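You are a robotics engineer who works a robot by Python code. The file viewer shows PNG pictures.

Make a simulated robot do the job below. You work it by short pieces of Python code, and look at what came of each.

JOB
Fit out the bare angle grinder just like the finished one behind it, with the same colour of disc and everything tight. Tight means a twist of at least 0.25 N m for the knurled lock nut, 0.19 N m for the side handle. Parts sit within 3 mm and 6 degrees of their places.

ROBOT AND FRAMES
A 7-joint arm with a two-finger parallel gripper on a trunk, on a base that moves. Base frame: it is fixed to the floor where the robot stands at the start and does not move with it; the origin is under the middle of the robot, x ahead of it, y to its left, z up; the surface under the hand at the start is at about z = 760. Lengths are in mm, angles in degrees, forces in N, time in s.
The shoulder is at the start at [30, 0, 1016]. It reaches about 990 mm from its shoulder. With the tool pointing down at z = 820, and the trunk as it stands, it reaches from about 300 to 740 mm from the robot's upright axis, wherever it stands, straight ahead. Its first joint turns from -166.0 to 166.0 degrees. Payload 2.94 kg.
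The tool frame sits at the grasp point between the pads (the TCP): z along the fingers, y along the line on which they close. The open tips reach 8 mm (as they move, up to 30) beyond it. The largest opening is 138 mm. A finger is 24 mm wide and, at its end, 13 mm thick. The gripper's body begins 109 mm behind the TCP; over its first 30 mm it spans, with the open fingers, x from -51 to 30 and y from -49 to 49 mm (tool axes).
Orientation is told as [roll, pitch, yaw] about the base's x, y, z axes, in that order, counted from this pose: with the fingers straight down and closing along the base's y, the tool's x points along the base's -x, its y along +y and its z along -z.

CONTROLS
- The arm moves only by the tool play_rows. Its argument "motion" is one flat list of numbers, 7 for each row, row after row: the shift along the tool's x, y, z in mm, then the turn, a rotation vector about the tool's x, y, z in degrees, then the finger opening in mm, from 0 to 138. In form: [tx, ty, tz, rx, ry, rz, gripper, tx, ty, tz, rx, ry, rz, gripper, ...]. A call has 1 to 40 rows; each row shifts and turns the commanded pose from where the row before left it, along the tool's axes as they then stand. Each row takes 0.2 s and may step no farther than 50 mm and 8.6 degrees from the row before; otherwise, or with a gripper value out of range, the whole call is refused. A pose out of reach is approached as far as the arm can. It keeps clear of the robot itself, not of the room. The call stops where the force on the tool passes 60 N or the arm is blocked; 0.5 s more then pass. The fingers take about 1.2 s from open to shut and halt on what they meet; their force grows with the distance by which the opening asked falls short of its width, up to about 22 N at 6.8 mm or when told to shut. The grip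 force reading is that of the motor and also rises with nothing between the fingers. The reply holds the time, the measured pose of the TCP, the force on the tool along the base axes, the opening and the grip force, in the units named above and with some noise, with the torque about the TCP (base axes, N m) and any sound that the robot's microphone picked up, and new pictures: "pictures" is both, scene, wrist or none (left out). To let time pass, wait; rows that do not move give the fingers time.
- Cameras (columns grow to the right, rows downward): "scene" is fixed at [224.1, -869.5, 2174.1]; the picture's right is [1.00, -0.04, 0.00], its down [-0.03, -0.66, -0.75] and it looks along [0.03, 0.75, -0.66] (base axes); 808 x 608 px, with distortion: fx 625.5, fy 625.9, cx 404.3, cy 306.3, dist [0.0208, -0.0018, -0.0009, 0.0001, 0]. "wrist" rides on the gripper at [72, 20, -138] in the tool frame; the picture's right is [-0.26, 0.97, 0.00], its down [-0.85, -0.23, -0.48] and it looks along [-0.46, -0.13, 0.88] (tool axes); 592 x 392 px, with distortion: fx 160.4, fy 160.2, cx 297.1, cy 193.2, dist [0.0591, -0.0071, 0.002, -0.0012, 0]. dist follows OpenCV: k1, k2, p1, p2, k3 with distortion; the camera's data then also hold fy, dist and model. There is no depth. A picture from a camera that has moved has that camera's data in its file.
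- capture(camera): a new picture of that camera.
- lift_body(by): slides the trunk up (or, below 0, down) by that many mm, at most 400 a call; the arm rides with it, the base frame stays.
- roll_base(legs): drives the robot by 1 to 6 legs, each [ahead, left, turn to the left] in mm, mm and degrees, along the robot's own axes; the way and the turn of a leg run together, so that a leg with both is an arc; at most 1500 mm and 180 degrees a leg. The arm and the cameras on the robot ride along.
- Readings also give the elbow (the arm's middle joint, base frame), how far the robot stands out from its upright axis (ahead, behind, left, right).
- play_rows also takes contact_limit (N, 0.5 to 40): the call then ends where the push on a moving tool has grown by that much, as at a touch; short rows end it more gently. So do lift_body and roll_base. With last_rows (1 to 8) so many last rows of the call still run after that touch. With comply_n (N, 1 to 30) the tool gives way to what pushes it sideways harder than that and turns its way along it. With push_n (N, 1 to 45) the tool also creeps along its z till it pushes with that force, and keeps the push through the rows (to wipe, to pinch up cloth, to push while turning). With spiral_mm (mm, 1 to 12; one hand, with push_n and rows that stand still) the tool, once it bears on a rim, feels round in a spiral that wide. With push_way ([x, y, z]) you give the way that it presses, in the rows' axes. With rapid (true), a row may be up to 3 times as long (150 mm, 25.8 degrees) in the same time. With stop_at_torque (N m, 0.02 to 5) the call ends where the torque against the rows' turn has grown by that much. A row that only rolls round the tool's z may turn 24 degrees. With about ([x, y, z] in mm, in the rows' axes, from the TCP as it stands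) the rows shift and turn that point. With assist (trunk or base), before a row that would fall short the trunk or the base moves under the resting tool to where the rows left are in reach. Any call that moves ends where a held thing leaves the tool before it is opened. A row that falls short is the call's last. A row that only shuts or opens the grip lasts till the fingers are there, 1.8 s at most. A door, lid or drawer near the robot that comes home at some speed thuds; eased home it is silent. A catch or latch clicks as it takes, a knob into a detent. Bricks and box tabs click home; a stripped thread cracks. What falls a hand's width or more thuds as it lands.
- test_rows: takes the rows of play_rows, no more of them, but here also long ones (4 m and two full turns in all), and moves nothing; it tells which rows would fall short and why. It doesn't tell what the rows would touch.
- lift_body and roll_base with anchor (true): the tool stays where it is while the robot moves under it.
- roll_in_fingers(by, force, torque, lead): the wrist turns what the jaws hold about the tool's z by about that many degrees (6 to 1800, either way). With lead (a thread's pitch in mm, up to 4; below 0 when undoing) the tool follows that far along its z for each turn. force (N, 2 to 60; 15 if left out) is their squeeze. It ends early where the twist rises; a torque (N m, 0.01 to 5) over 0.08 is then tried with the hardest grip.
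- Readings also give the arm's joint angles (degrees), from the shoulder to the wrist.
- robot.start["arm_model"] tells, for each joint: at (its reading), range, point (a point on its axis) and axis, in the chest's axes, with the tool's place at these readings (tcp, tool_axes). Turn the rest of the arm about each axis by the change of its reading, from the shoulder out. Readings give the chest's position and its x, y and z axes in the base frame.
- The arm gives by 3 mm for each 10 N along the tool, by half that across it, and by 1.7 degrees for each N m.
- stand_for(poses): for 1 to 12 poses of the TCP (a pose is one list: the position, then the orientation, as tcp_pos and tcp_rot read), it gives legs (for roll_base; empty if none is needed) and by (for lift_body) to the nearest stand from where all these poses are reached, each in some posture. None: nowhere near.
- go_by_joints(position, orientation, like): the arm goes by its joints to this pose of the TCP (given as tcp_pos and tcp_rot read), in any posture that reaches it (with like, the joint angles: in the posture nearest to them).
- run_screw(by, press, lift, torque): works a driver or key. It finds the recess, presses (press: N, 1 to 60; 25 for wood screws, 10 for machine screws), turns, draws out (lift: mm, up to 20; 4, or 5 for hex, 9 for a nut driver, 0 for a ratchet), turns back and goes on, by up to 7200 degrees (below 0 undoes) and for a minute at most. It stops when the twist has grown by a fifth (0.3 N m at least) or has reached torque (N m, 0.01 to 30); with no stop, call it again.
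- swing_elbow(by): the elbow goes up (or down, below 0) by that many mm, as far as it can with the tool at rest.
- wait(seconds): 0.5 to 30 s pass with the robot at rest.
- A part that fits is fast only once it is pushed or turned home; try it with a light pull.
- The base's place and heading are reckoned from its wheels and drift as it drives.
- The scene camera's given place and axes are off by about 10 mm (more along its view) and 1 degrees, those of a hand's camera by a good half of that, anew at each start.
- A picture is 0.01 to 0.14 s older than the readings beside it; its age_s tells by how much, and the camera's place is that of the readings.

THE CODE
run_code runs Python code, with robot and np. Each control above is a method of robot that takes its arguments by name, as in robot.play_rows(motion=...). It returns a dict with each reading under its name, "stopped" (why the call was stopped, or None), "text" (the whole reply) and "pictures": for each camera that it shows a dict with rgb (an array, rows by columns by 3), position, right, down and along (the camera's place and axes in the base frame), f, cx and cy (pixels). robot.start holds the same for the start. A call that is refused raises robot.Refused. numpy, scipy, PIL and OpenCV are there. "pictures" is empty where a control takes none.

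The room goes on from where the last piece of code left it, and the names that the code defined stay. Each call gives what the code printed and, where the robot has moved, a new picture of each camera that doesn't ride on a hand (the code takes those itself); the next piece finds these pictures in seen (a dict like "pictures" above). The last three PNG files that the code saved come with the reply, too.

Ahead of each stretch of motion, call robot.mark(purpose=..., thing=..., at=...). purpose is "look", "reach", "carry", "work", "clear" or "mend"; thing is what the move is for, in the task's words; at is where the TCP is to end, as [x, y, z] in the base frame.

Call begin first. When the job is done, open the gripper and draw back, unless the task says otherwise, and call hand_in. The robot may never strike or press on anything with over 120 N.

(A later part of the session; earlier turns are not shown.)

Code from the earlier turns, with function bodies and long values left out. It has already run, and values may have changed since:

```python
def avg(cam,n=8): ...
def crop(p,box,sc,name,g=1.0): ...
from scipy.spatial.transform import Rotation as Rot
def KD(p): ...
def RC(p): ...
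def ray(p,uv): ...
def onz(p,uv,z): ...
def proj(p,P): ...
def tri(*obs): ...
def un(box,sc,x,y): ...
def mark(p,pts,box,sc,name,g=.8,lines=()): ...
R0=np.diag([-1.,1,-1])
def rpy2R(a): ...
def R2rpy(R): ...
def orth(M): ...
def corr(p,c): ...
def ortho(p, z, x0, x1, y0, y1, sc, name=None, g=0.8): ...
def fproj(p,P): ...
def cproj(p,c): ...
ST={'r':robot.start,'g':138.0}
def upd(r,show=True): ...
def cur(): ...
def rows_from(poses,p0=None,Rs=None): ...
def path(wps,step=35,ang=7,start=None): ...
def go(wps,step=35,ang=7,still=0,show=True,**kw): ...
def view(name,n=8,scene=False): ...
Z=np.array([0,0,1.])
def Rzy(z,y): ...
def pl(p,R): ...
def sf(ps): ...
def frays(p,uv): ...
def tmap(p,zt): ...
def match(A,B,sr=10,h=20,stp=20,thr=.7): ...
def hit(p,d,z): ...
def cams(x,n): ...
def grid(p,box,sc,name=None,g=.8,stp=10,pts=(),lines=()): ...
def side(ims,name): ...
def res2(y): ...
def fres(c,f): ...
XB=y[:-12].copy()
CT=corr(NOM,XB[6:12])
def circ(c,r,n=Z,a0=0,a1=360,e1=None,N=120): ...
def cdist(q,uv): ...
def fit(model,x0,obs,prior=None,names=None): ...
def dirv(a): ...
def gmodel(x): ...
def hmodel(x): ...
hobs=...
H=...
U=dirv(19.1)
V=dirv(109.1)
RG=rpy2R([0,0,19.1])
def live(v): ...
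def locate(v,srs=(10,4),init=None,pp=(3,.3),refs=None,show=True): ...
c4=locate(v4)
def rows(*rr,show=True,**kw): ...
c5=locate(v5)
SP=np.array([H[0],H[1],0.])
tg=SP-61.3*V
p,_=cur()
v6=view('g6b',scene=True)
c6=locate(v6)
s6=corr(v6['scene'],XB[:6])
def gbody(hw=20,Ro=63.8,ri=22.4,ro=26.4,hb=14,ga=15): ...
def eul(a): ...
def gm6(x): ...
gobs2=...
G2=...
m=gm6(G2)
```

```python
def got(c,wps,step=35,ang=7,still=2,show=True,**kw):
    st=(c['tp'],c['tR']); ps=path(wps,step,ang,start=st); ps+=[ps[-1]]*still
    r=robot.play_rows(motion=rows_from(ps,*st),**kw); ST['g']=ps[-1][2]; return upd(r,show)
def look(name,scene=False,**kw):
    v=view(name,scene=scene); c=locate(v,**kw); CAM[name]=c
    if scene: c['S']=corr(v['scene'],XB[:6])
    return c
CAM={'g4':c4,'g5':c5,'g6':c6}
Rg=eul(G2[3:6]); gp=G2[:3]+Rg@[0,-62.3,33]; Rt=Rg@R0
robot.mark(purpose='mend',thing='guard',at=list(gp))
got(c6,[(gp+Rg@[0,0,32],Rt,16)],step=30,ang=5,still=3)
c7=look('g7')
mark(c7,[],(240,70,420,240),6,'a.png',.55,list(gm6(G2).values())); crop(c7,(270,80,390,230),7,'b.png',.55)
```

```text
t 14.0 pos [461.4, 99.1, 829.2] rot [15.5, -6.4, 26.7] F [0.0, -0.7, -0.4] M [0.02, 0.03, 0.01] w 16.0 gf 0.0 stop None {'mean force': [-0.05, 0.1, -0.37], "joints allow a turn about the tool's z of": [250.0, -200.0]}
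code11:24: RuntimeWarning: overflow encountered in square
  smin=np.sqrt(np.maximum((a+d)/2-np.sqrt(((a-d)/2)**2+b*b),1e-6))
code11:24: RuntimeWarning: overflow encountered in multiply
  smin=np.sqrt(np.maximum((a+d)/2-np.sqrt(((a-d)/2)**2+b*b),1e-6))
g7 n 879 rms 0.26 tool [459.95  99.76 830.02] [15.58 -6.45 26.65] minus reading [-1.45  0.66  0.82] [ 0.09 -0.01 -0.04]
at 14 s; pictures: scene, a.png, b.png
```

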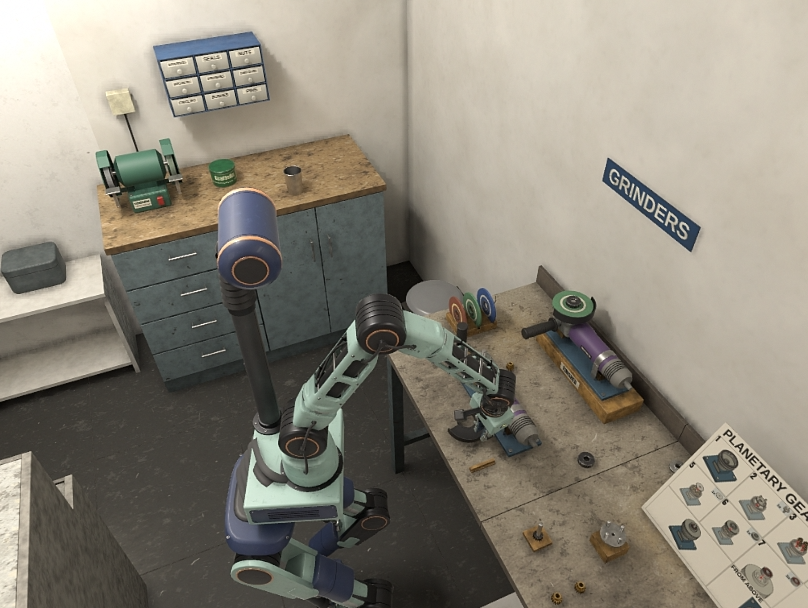

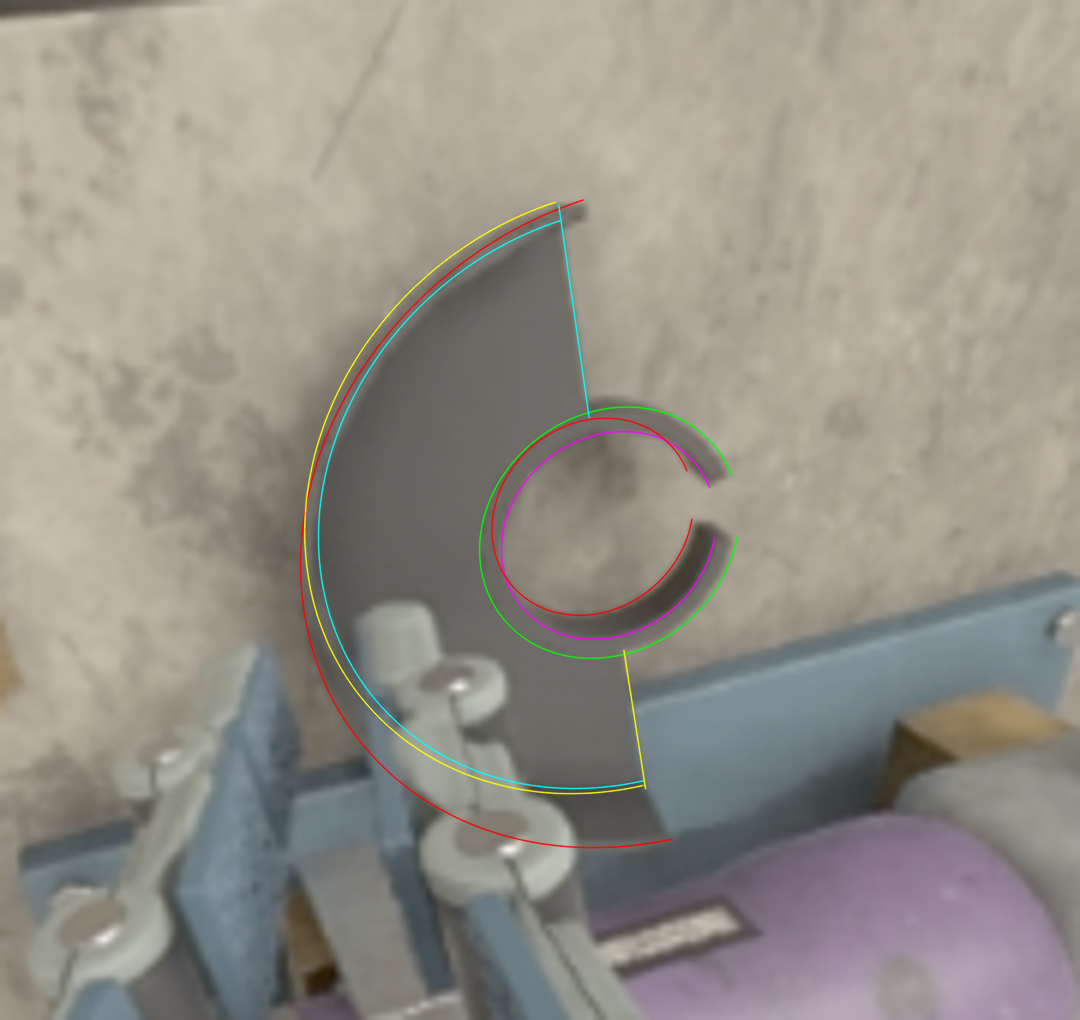

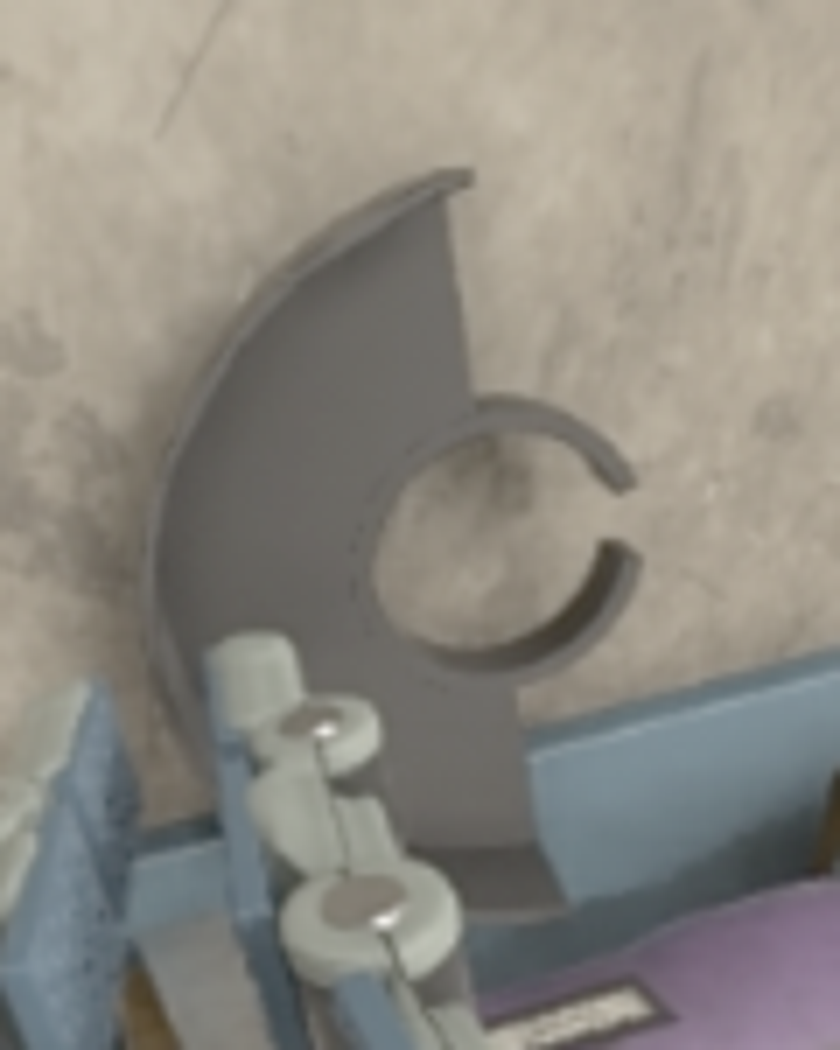

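```python
import warnings; warnings.filterwarnings('ignore')
gobs2.append((c7,(270,80),7,dict(tL=[(472,168)],tR=[(570,912)],wo=[(145,570),(152,670),(195,790),(480,923),(520,920)],wb=[(380,195),(300,250),(215,350)],eL=[(448,215),(460,300),(474,395)],eR=[(517,695),(528,770),(540,840)],wi=[(450,846),(500,848)],
 ci=[(510,432),(560,445),(595,475),(450,445),(405,485),(480,677),(550,660),(600,605),(620,555)],co=[(630,595),(590,648),(540,680)],gL=[(637,485)],gR=[(643,558)],cb=[(460,650),(520,638),(575,590),(597,548)])))
G2=fit(gm6,G2,gobs2,prior=lambda x:(x[6:]-[20,63.8,22.4,26.4,14,15])/[1,.4,.3,.4,1.5,3],names='x y z r p yw hw Ro ri ro hb ga')
Rg=eul(G2[3:6]); gp=G2[:3]+Rg@[0,-(G2[7]-2.1),32.5]; Rt=Rg@R0
print('lowest tip corner',(gp+Rg@[-12,-21,-30])[2])
got(c7,[(gp,Rt,16)],step=12,ang=3,still=0,contact_limit=3)
rows([0,0,0,0,0,0,0],*[[0,0,0,0,0,0,0]]*5)
c8=look('g8'); print(gp)
mark(c8,[],(240,70,420,240),6,'a.png',.55,list(gm6(G2).values()));
```

```text
x=430.6±0.1 y=170.4±0.2 z=783.3±0.4 r=15.2±0.5 p=-6.4±0.5 yw=26.6±0.3 hw=22.1±0.6 Ro=64.2±0.2 ri=22.5±0.2 ro=26.8±0.2 hb=13.9±0.8 ga=14.3±0.8 rms px 0.48
lowest tip corner 762.6228030985111
t 15.7 pos [462.3, 108.9, 797.6] rot [15.6, -6.3, 26.7] F [0.4, 0.0, -0.1] M [0.0, -0.01, -0.01] w 16.0 gf 0.0 stop None {"joints allow a turn about the tool's z of": [240.0, -200.0]}
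t 17.3 pos [461.0, 109.6, 799.0] rot [15.6, -6.3, 26.7] F [-0.8, -0.8, 1.5] M [0.02, 0.04, 0.0] w 3.2 gf 19.4 stop None {'mean force': [0.07, -0.19, 0.79], "joints allow a turn about the tool's z of": [240.0, -200.0]}
g8 n 655 rms 0.23 tool [459.55 108.65 798.83] [15.63 -6.4  26.63] minus reading [-1.45 -0.95 -0.17] [ 0.07 -0.08 -0.06]
[459.84 108.45 798.22]
at 17 s; pictures: scene, a.png
```

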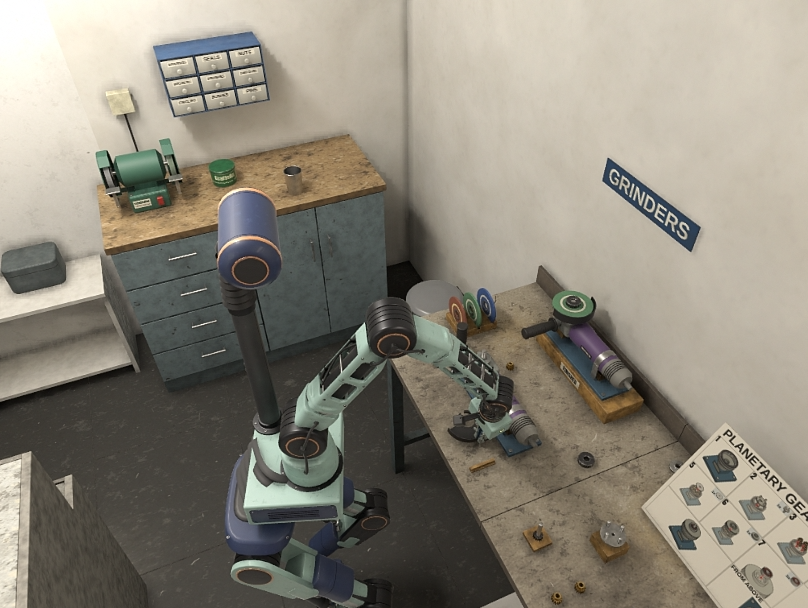

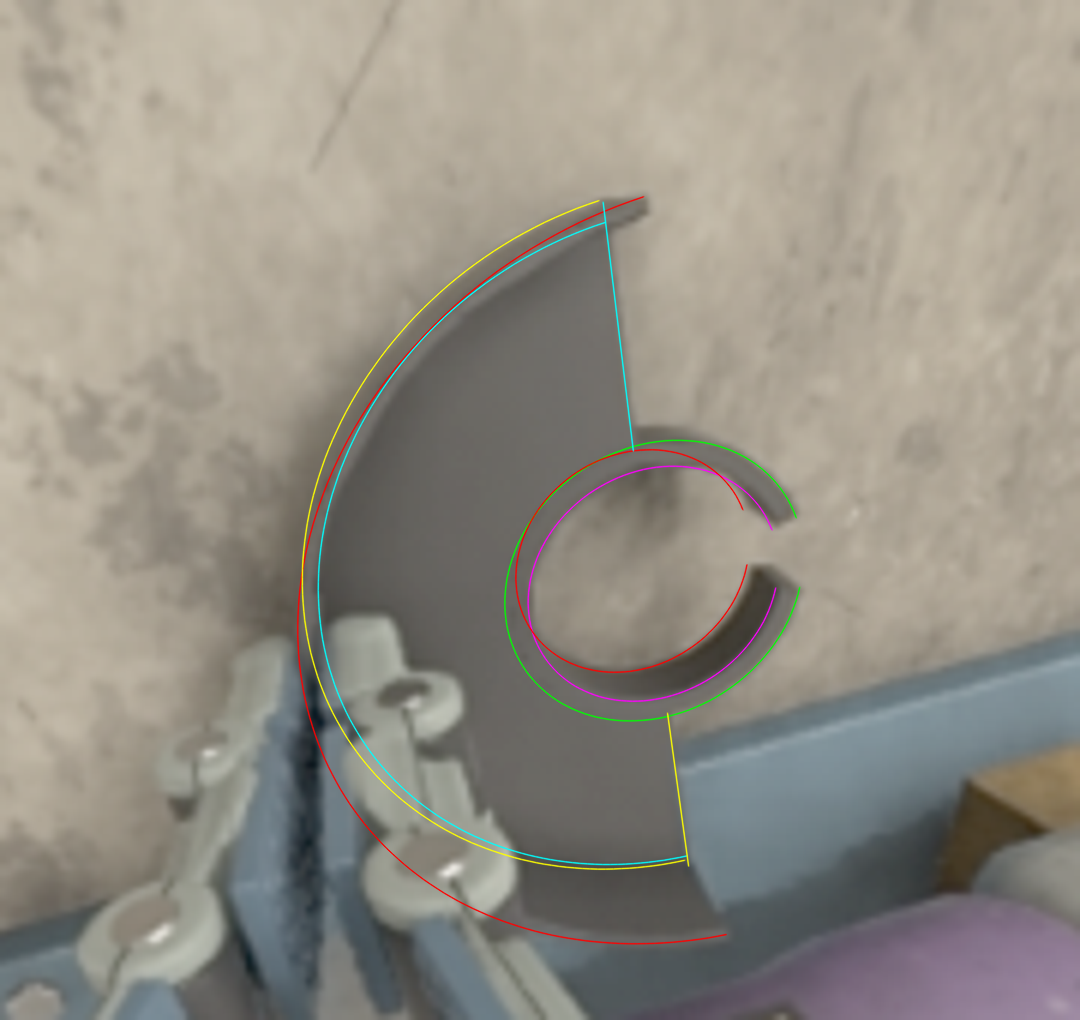

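```python
def uvz(u,v,z): return u*U+v*V+z*Z
def touv(p): return np.array([p@U,p@V,p[2]])
got(c8,[(c8['tp']+5*Z,c8['tR'],0),(uvz(452,-42,820),RG,0)],step=8,ang=3,still=2)
c9=look('g9'); upd(robot.wait(seconds=2)); c10=look('g10')
side([mark(c,[],(270,90,390,240),4,None,.55) for c in (c8,c9,c10)],'a.png')
d=np.clip(128+3*(c10['rgb'].astype(int)-c9['rgb']),0,255).astype(np.uint8); crop(d,(240,70,420,240),5,'b.png')
```

```text
t 19.4 pos [443.9, 107.9, 819.6] rot [-0.4, 0.0, 19.1] F [-0.3, -0.5, -1.8] M [-0.05, -0.03, 0.02] w 3.2 gf 19.8 stop None {'mean force': [0.07, -0.05, -1.9], "joints allow a turn about the tool's z of": [230.0, -220.0]}
g9 n 795 rms 0.29 tool [442.04 107.58 819.8 ] [-0.4  -0.1  19.11] minus reading [-1.86 -0.32  0.2 ] [ 0.04 -0.1   0.01]
t 21.4 pos [443.8, 108.0, 819.5] rot [-0.3, -0.1, 19.1] F [-0.1, 0.0, -1.7] M [-0.03, -0.01, 0.0] w 3.2 gf 19.5 stop None {'mean force': [0.04, 0.1, -1.84]}
g10 n 788 rms 0.29 tool [441.99 107.56 819.79] [-0.35 -0.12 19.15] minus reading [-1.81 -0.44  0.29] [-0.04 -0.04  0.05]
at 21 s; pictures: scene, a.png, b.png
```

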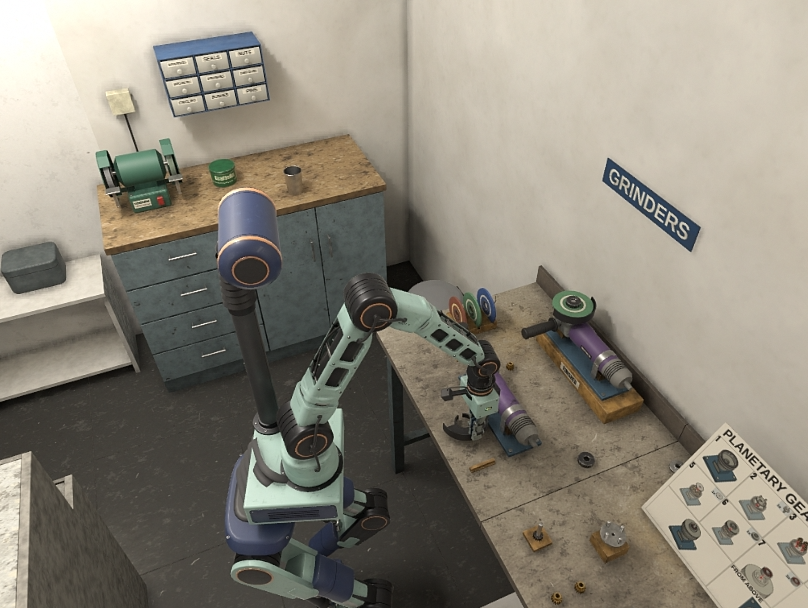

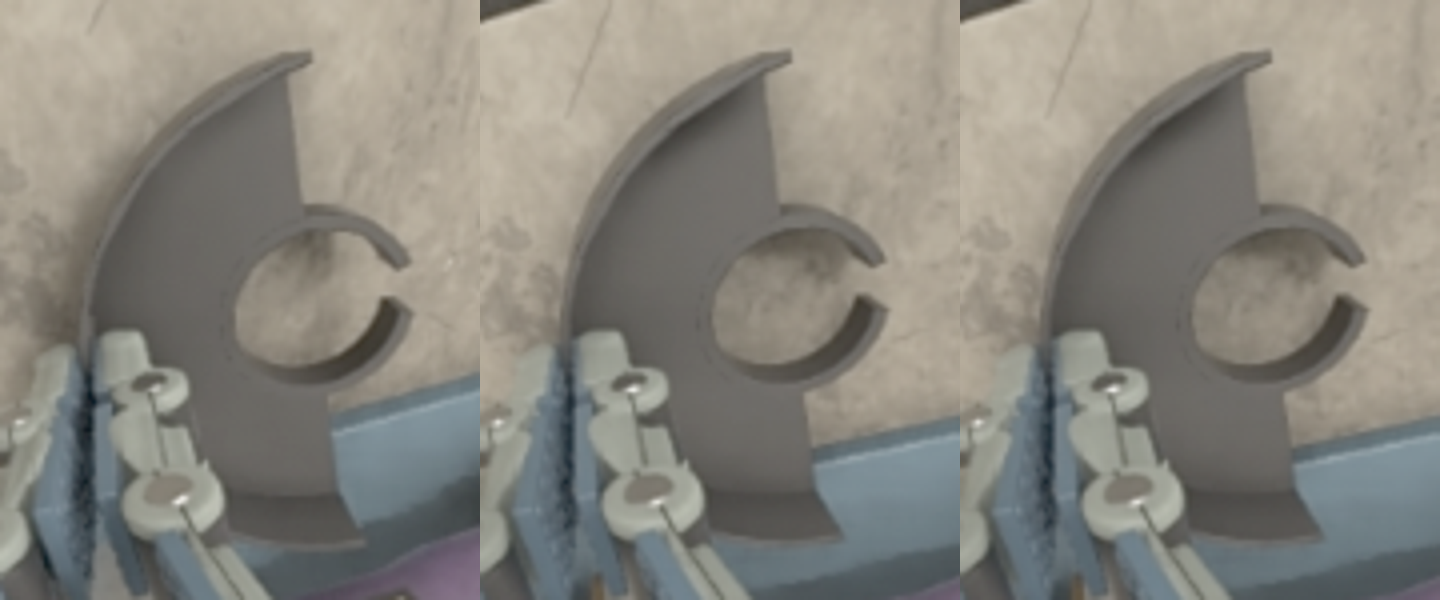

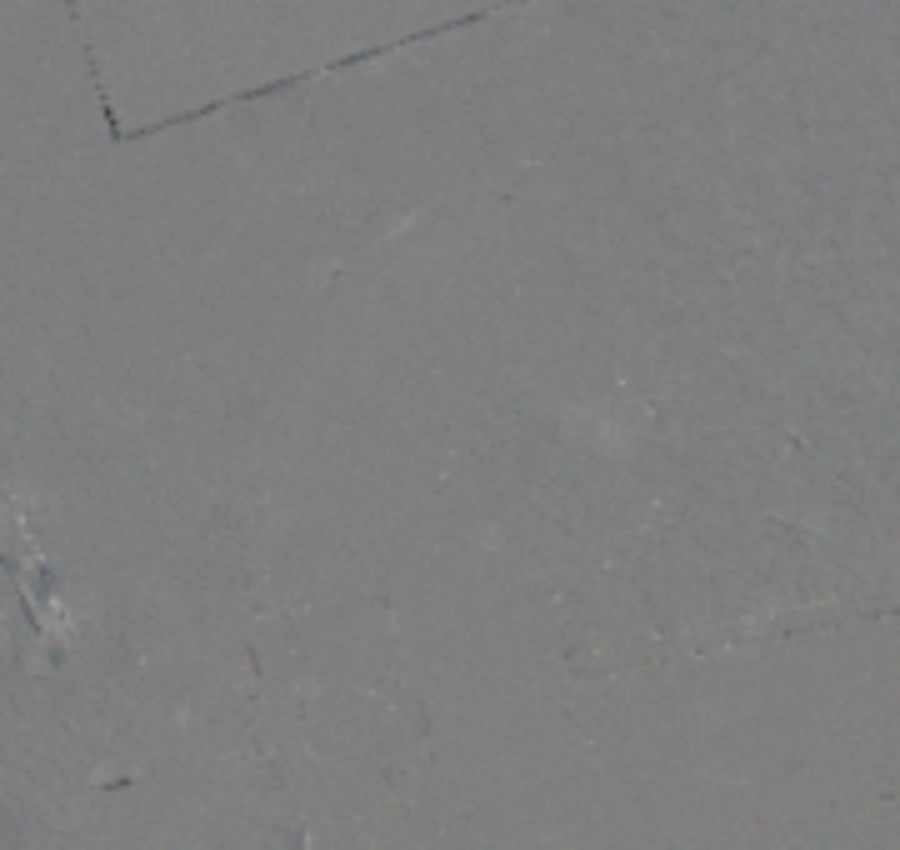

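```python
su,sv,_=touv(SP); print(su,sv)
tg=uvz(su,sv-62.1,0)
robot.mark(purpose='carry',thing='guard',at=list(tg+910*Z))
got(c10,[(uvz(456,-10,885),RG,0),(uvz(495,40,946),RG,0),(tg+958*Z,RG,0)],step=14,still=3)
c11=look('g11',scene=True)
mark(c11,[],(270,90,400,240),7,'a.png',.7,list(hmodel(H).values())); crop(c11,(305,125,390,205),12,'b.png',.8)
```

```text
562.320609113865 130.75741686501152
t 25.7 pos [512.1, 248.8, 957.8] rot [0.2, 0.1, 19.2] F [-0.2, -0.2, -2.0] M [-0.06, -0.03, -0.02] w 3.2 gf 19.9 stop None {'mean force': [0.53, 0.1, -1.75], "joints allow a turn about the tool's z of": [200.0, -220.0]}
g11 n 1977 rms 0.32 tool [509.09 247.59 957.06] [ 0.15  0.11 19.16] minus reading [-3.01 -1.21 -0.74] [-0.05 -0.   -0.04]
at 26 s; pictures: scene, a.png, b.png
```

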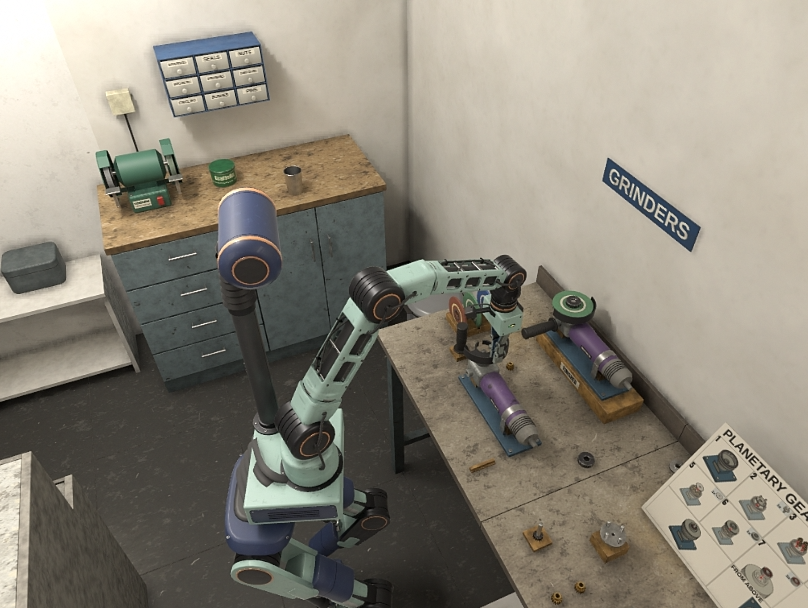

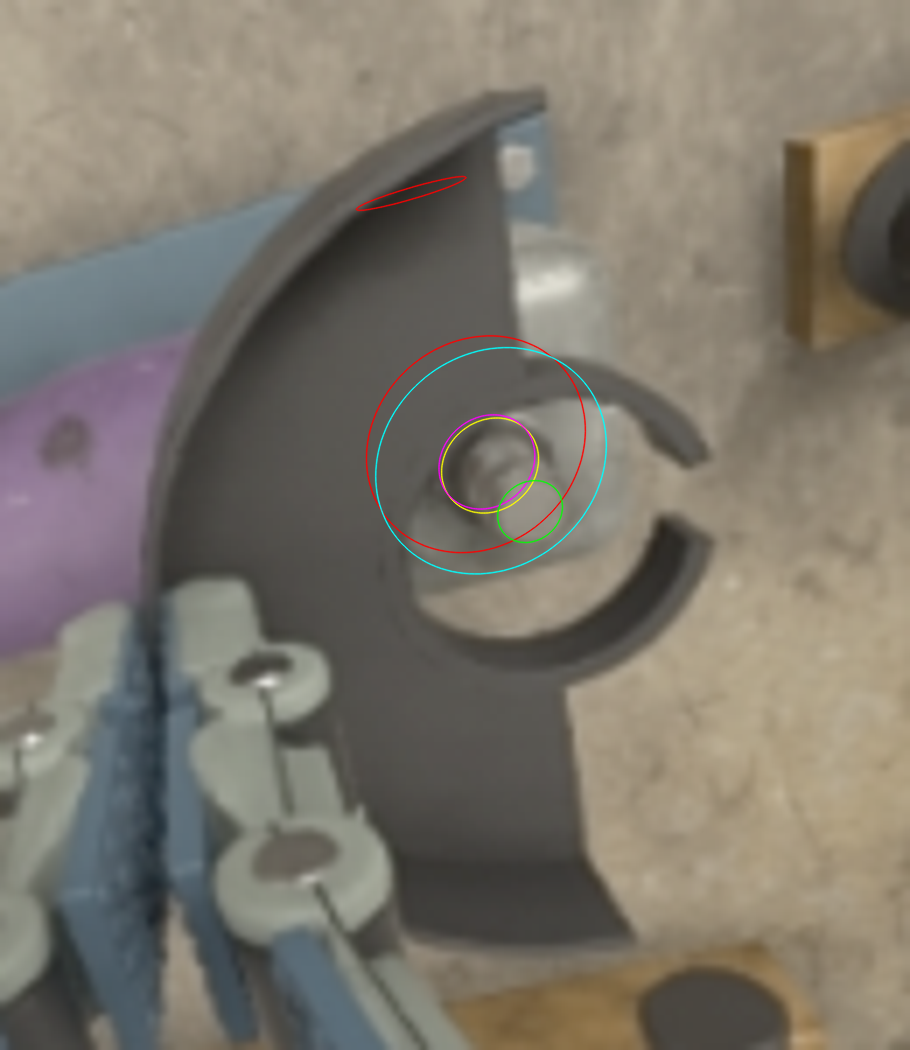

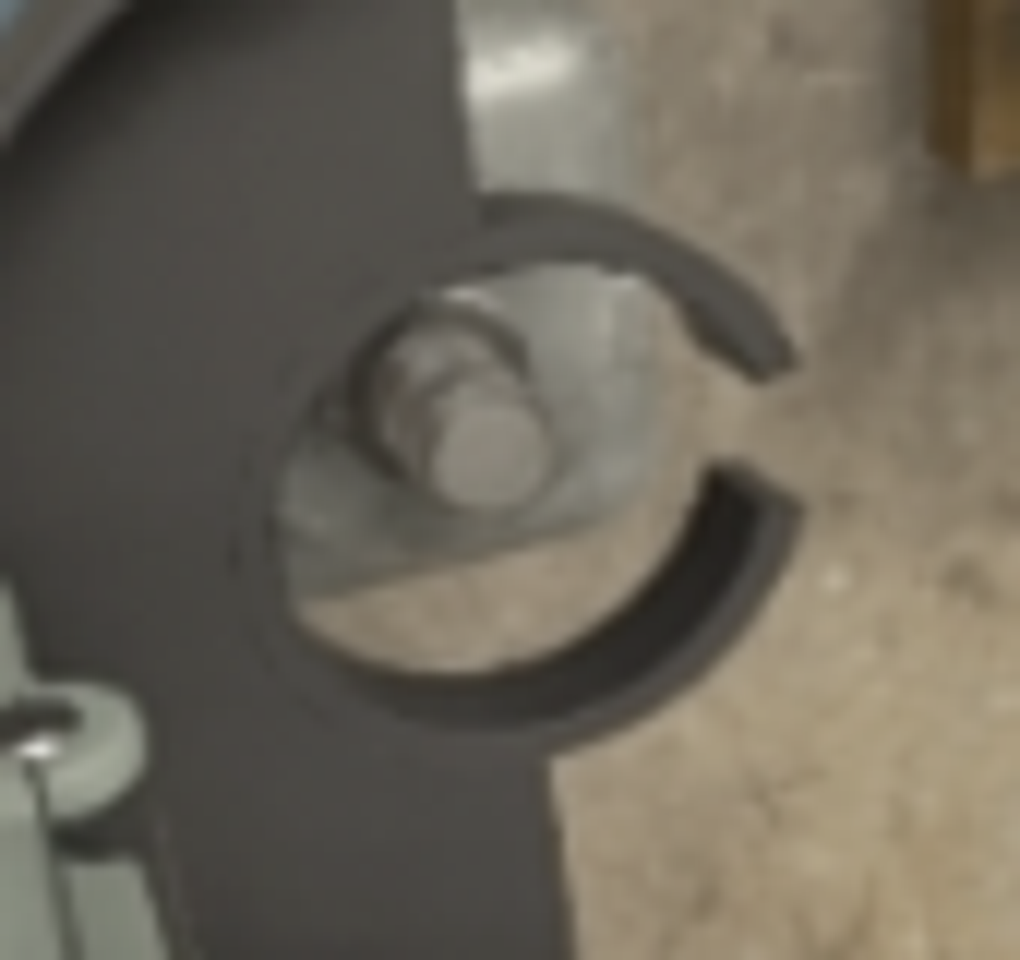

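```python
CTi=dict(CT); CTi['rgb']=c11['rgb']
ob=[(CTi,(305,125),12,dict(ci=[(560,262),(630,275),(700,325),(470,275),(350,365),(500,732),(620,700),(710,610),(755,510),(400,710)],co=[(790,560),(740,640),(660,712),(580,750)],gL=[(800,368)],gR=[(808,508)],cb=[(440,677),(540,662),(630,598),(685,520),(350,655)],eL=[(455,10),(466,100),(476,185)],eR=[(552,770),(563,860),(574,950)])),
(CTi,(270,90),7,dict(tL=[(545,88)],tR=[(638,938)],wb=[(400,125),(300,195),(210,315)],wo=[(540,950),(450,942),(140,550)],wi=[(450,860),(560,860)],eL=[(498,135),(507,230)],eR=[(585,850)]))]
GT=fit(lambda x:{k:v@R0.T for k,v in gm6(np.r_[x,G2[6:]]).items()},[0,62,-33,0,0,0],ob,names='x y z r p yw')
hobs2=[(c,b,s,{k:v for k,v in d.items() if k not in('sb','st')}) for c,b,s,d in hobs]+[
(c6,(345,130),11,dict(nb=[(355,560),(385,480),(450,415),(540,388)],nt=[(392,610),(420,520),(500,450),(620,418),(700,445),(420,685),(530,722),(600,703)],top=[(647,685),(690,723),(755,668),(715,630),(670,645),(738,705)],bo=[(318,182),(370,148),(450,130),(505,143),(440,175),(370,190)])),
(c11,(305,125),12,dict(top=[(430,458),(488,400),(548,452),(490,512),(530,497),(447,415)],nt=[(440,560),(540,515),(600,440),(330,550)]))]
H=fit(hmodel,H,hobs2,prior=lambda x:[(x[2]-19.1)/.2,x[6]-879,x[7]-9.3],names='cx cy a zh zn rn zs rs zt rt db zb rb vb')
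SP=np.array([H[0],H[1],0.]); su,sv,_=touv(SP)
Rgt=R0@eul(GT[3:]); pgt=R0@GT[:3]   # guard in tool
def tool_for(pw,Rw,pt,Rt):
    R=Rw@Rt.T; return pw-R@pt,R
p,R=tool_for(SP+893*Z,eul([0,0,19.1]),pgt,Rgt); print(p,R2rpy(R))
```

```text
x=0.1±0.3 y=61.7±0.2 z=-36.1±0.9 r=-1.5±0.6 p=-0.6±0.8 yw=-0.4±0.3 rms px 0.33
cx=488.6±0.2 cy=307.5±0.2 a=19.1±0.2 zh=862.9±0.3 zn=875.7±0.2 rn=22.0±0.1 zs=879.0±1.0 rs=9.3±1.0 zt=904.9±0.3 rt=5.8±0.2 db=47.2±0.4 zb=832.9±0.5 rb=11.3±0.2 vb=0.0±0.6 rms px 0.39
[509.66 248.56 927.51] [ 1.5   0.62 19.47]
at 26 s; pictures: none, as the robot has not moved
```

```python
GT=np.array([-.1,61.6,-35.4,-1.3,-.3,-.4]); Rgt=R0@eul(GT[3:]); pgt=R0@GT[:3]
p,R=tool_for(SP+892*Z,eul([0,0,19.1]),pgt,Rgt)
got(c11,[(p,R,0)],step=10,still=4)
c12=look('g12'); print(p,R2rpy(R), 'guard centre',touv(c12['tp']+c12['tR']@pgt-SP))
mark(c12,[],(305,125,390,205),12,'a.png',.8,[hmodel(H)[k] for k in('nt','top')]); crop(c12,(305,125,390,205),12,'b.png',.8)
```

```text
t 27.6 pos [512.3, 251.0, 927.0] rot [1.0, 0.3, 19.2] F [0.0, 0.3, -1.0] M [-0.11, -0.05, 0.0] w 3.2 gf 19.2 stop None {'mean force': [-0.02, -0.11, -2.13], "joints allow a turn about the tool's z of": [200.0, -220.0]}
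g12 n 1807 rms 0.32 tool [509.54 249.1  926.41] [ 1.03  0.26 19.16] minus reading [-2.76 -1.9  -0.59] [ 0.05 -0.03 -0.04]
[509.66 248.81 925.99] [ 1.3   0.29 19.51] guard centre [  0.38   0.16 892.13]
at 28 s; pictures: scene, a.png, b.png
```

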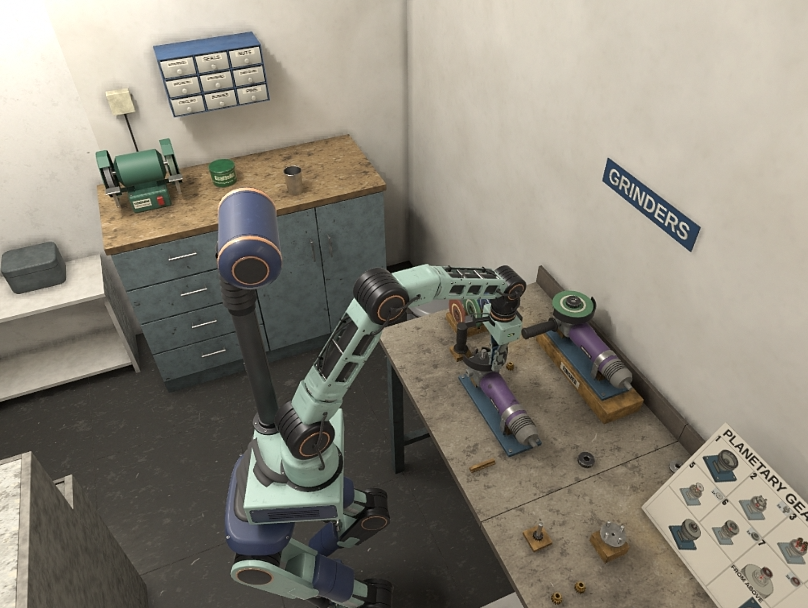

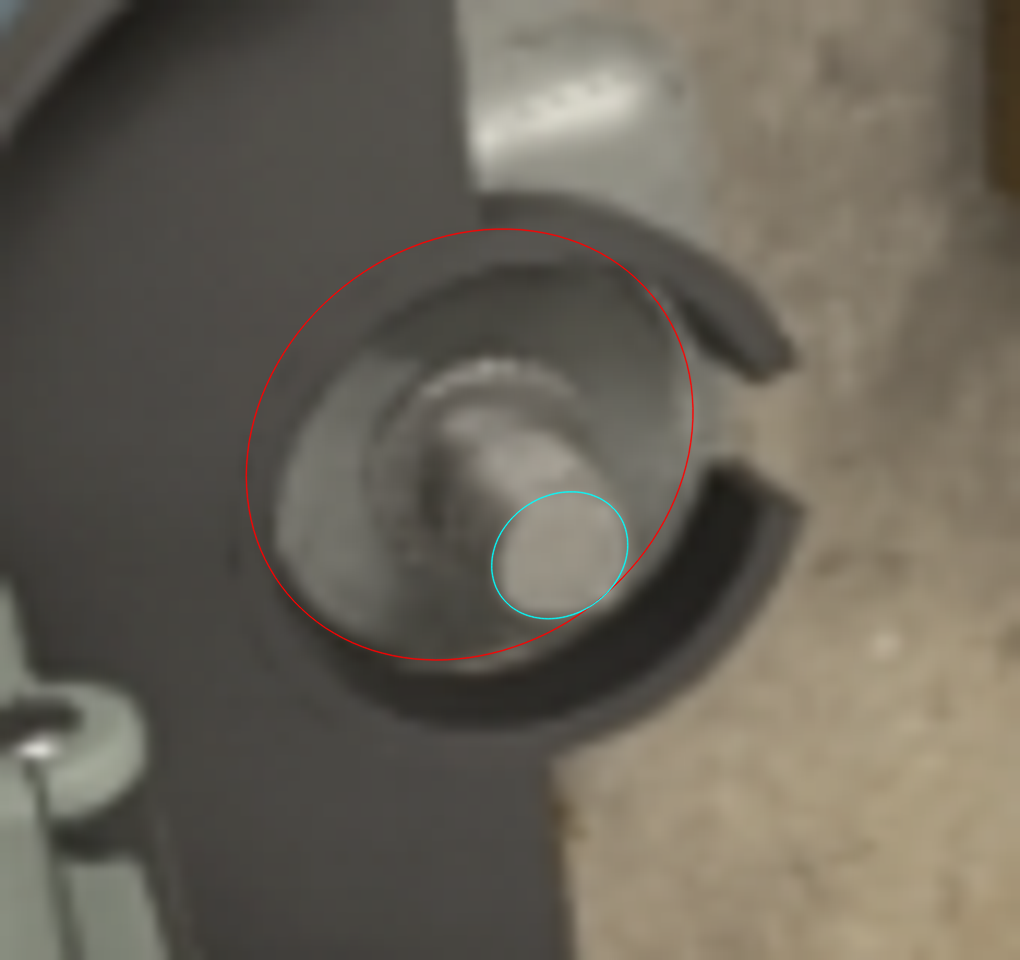

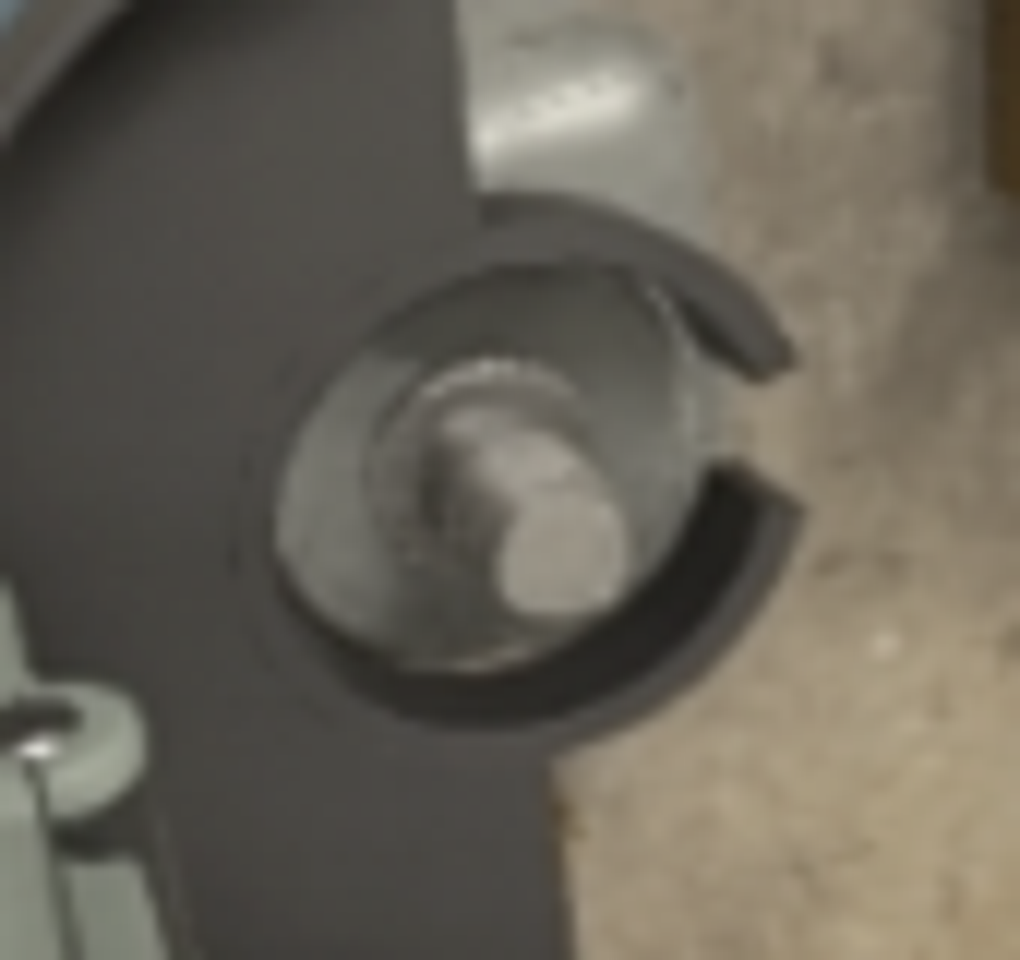

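```python
p,R=tool_for(SP+874.5*Z,eul([0,0,19.1]),pgt,Rgt)
got(c12,[(p,R,0)],step=1.5,still=0,contact_limit=4)
upd(robot.wait(seconds=.5))
c13=look('g13'); print('guard centre',touv(c13['tp']+c13['tR']@pgt-SP))
mark(c13,[],(305,125,390,205),12,'a.png',.8,[hmodel(H)[k] for k in('nt','top')]);
```

```text
t 30.7 pos [511.4, 250.0, 908.8] rot [1.5, 0.1, 19.5] F [-0.1, -0.2, 0.1] M [0.01, 0.06, -0.02] w 3.2 gf 19.3 stop None {"joints allow a turn about the tool's z of": [200.0, -220.0]}
t 31.2 pos [511.3, 250.0, 908.6] rot [1.5, 0.1, 19.5] F [0.0, -0.6, 0.7] M [0.06, 0.01, -0.04] w 3.2 gf 19.6 stop None {'mean force': [0.24, 0.03, 0.82]}
g13 n 1710 rms 0.34 tool [509.97 248.51 909.29] [ 1.53  0.13 19.61] minus reading [-1.33 -1.49  0.69] [0.02 0.04 0.11]
guard centre [  0.18  -0.25 875.55]
at 31 s; pictures: scene, a.png
```

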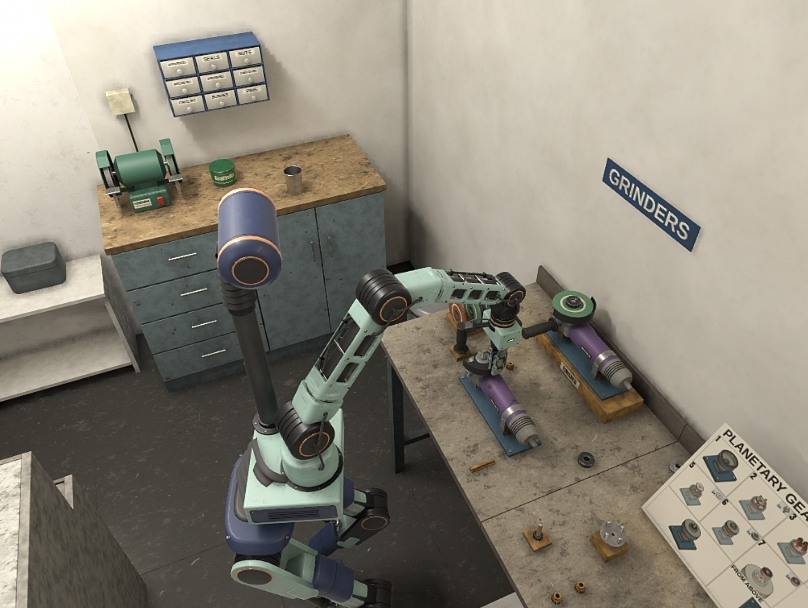

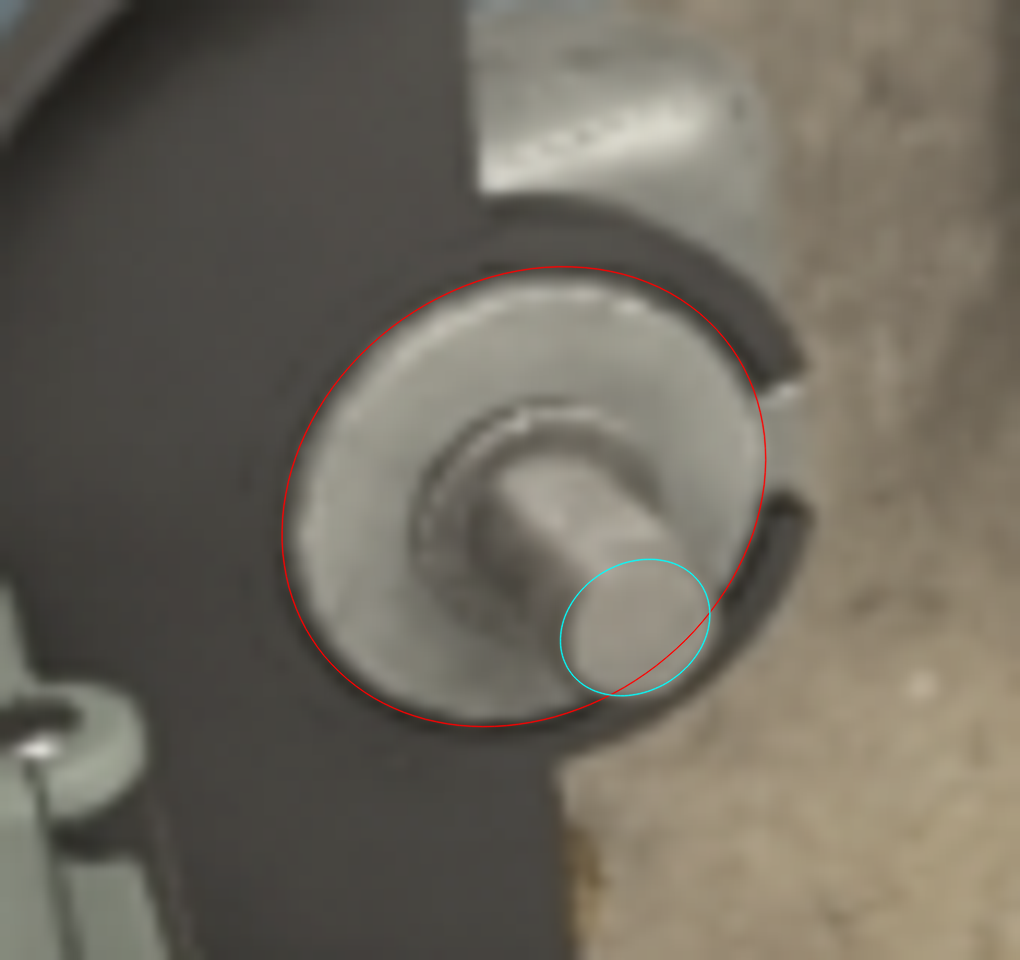

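```python
robot.mark(purpose='work',thing='guard',at=list(cur()[0]-2*Z))
rows(*[[0,0,.5,0,0,0,0]]*6,contact_limit=8)
upd(robot.wait(seconds=.5))
c14=look('g14')
rows(*[[0,0,-.8,0,0,0,0]]*8,*[[0,0,0,0,0,0,0]]*3)
c15=look('g15')
side([mark(c,[],(305,125,390,205),8,None,.8,[hmodel(H)[k] for k in('nt','top')]) for c in(c14,c15)],'a.png')
```

```text
t 32.6 pos [511.7, 249.3, 908.5] rot [1.7, 0.1, 19.5] F [0.6, -0.2, 3.6] M [0.05, 0.07, -0.05] w 3.2 gf 19.7 stop None {"joints allow a turn about the tool's z of": [200.0, -220.0]}
t 33.1 pos [511.7, 249.3, 908.5] rot [1.7, 0.1, 19.5] F [0.6, -0.5, 4.6] M [0.11, 0.05, -0.03] w 3.2 gf 19.0 stop None {'mean force': [0.84, -0.61, 3.94]}
g14 n 1673 rms 0.32 tool [509.99 248.18 908.16] [ 1.65  0.08 19.56] minus reading [-1.71 -1.12 -0.34] [-0.04 -0.03  0.06]
t 35.4 pos [511.9, 251.3, 911.1] rot [1.5, 0.2, 19.6] F [0.9, 2.0, -2.3] M [0.0, -0.08, -0.07] w 3.2 gf 19.6 stop None {'mean force': [0.78, 2.23, -2.73], "joints allow a turn about the tool's z of": [200.0, -220.0]}
g15 n 1714 rms 0.32 tool [509.65 248.65 911.64] [ 1.42  0.05 19.51] minus reading [-2.25 -2.65  0.54] [-0.02 -0.17 -0.09]
at 35 s; pictures: scene, a.png
```

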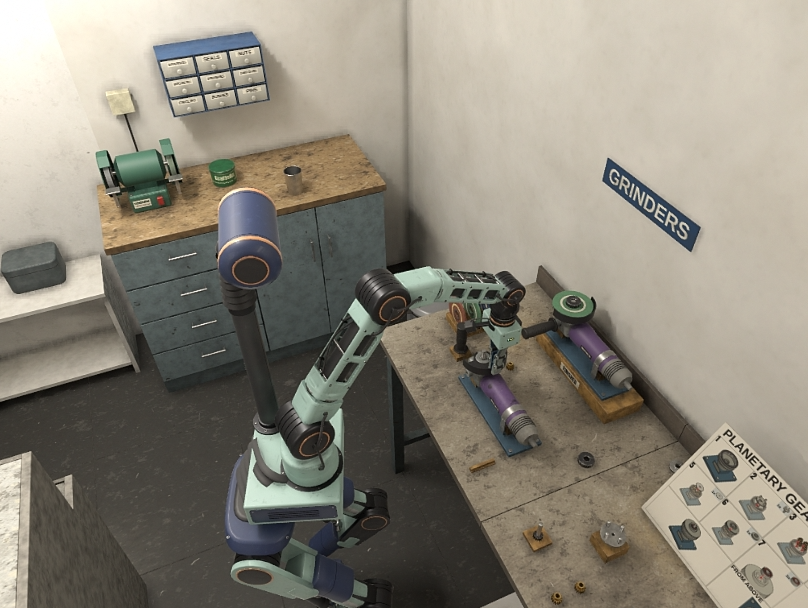

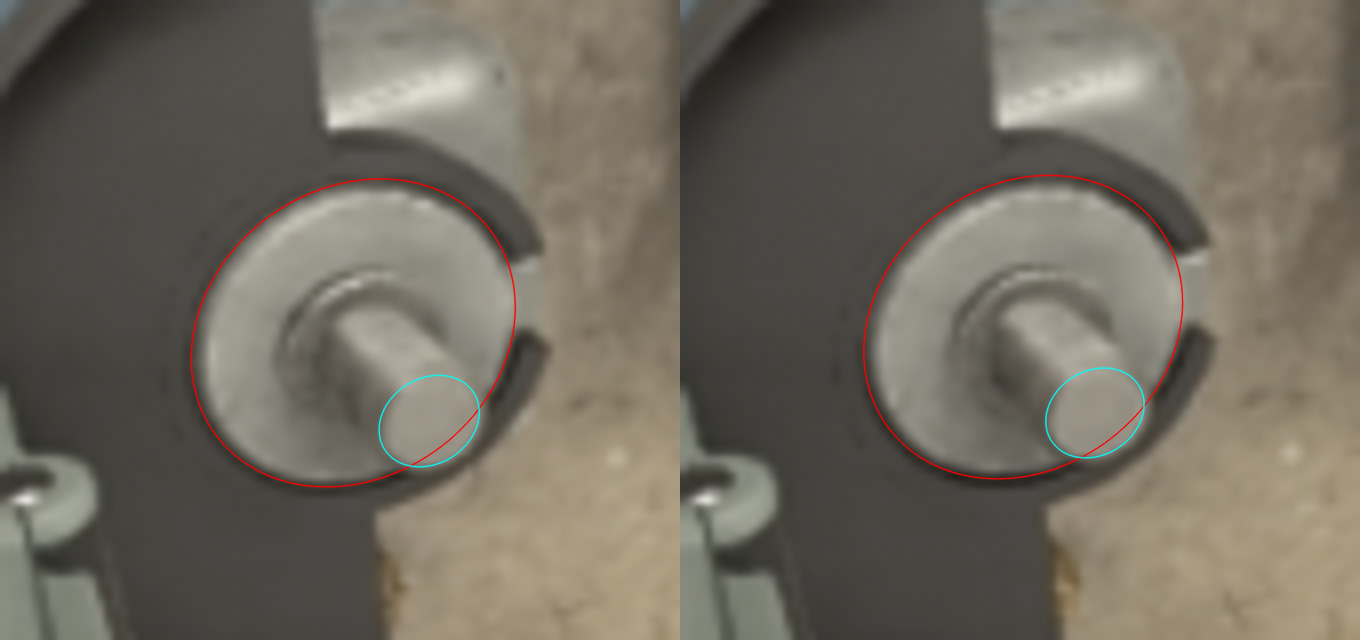

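```python
rows(*[[0,.15,-.8,0,0,0,0]]*4,*[[0,0,0,0,0,0,0]]*4)
c16=look('g16')
side([mark(c,[],(305,125,390,205),8,None,.8,[hmodel(H)[k] for k in('nt','top')]) for c in(c14,c16)],'a.png')
```

```text
t 37.1 pos [511.5, 249.8, 914.8] rot [1.3, 0.3, 19.6] F [1.7, 0.6, -2.2] M [-0.07, -0.13, -0.15] w 3.2 gf 19.1 stop None {'mean force': [1.92, 0.37, -2.52], "joints allow a turn about the tool's z of": [200.0, -220.0]}
g16 n 1741 rms 0.32 tool [509.75 249.01 914.87] [ 1.29  0.24 19.64] minus reading [-1.75 -0.79  0.07] [ 0.01 -0.07  0.04]
at 37 s; pictures: scene, a.png
```

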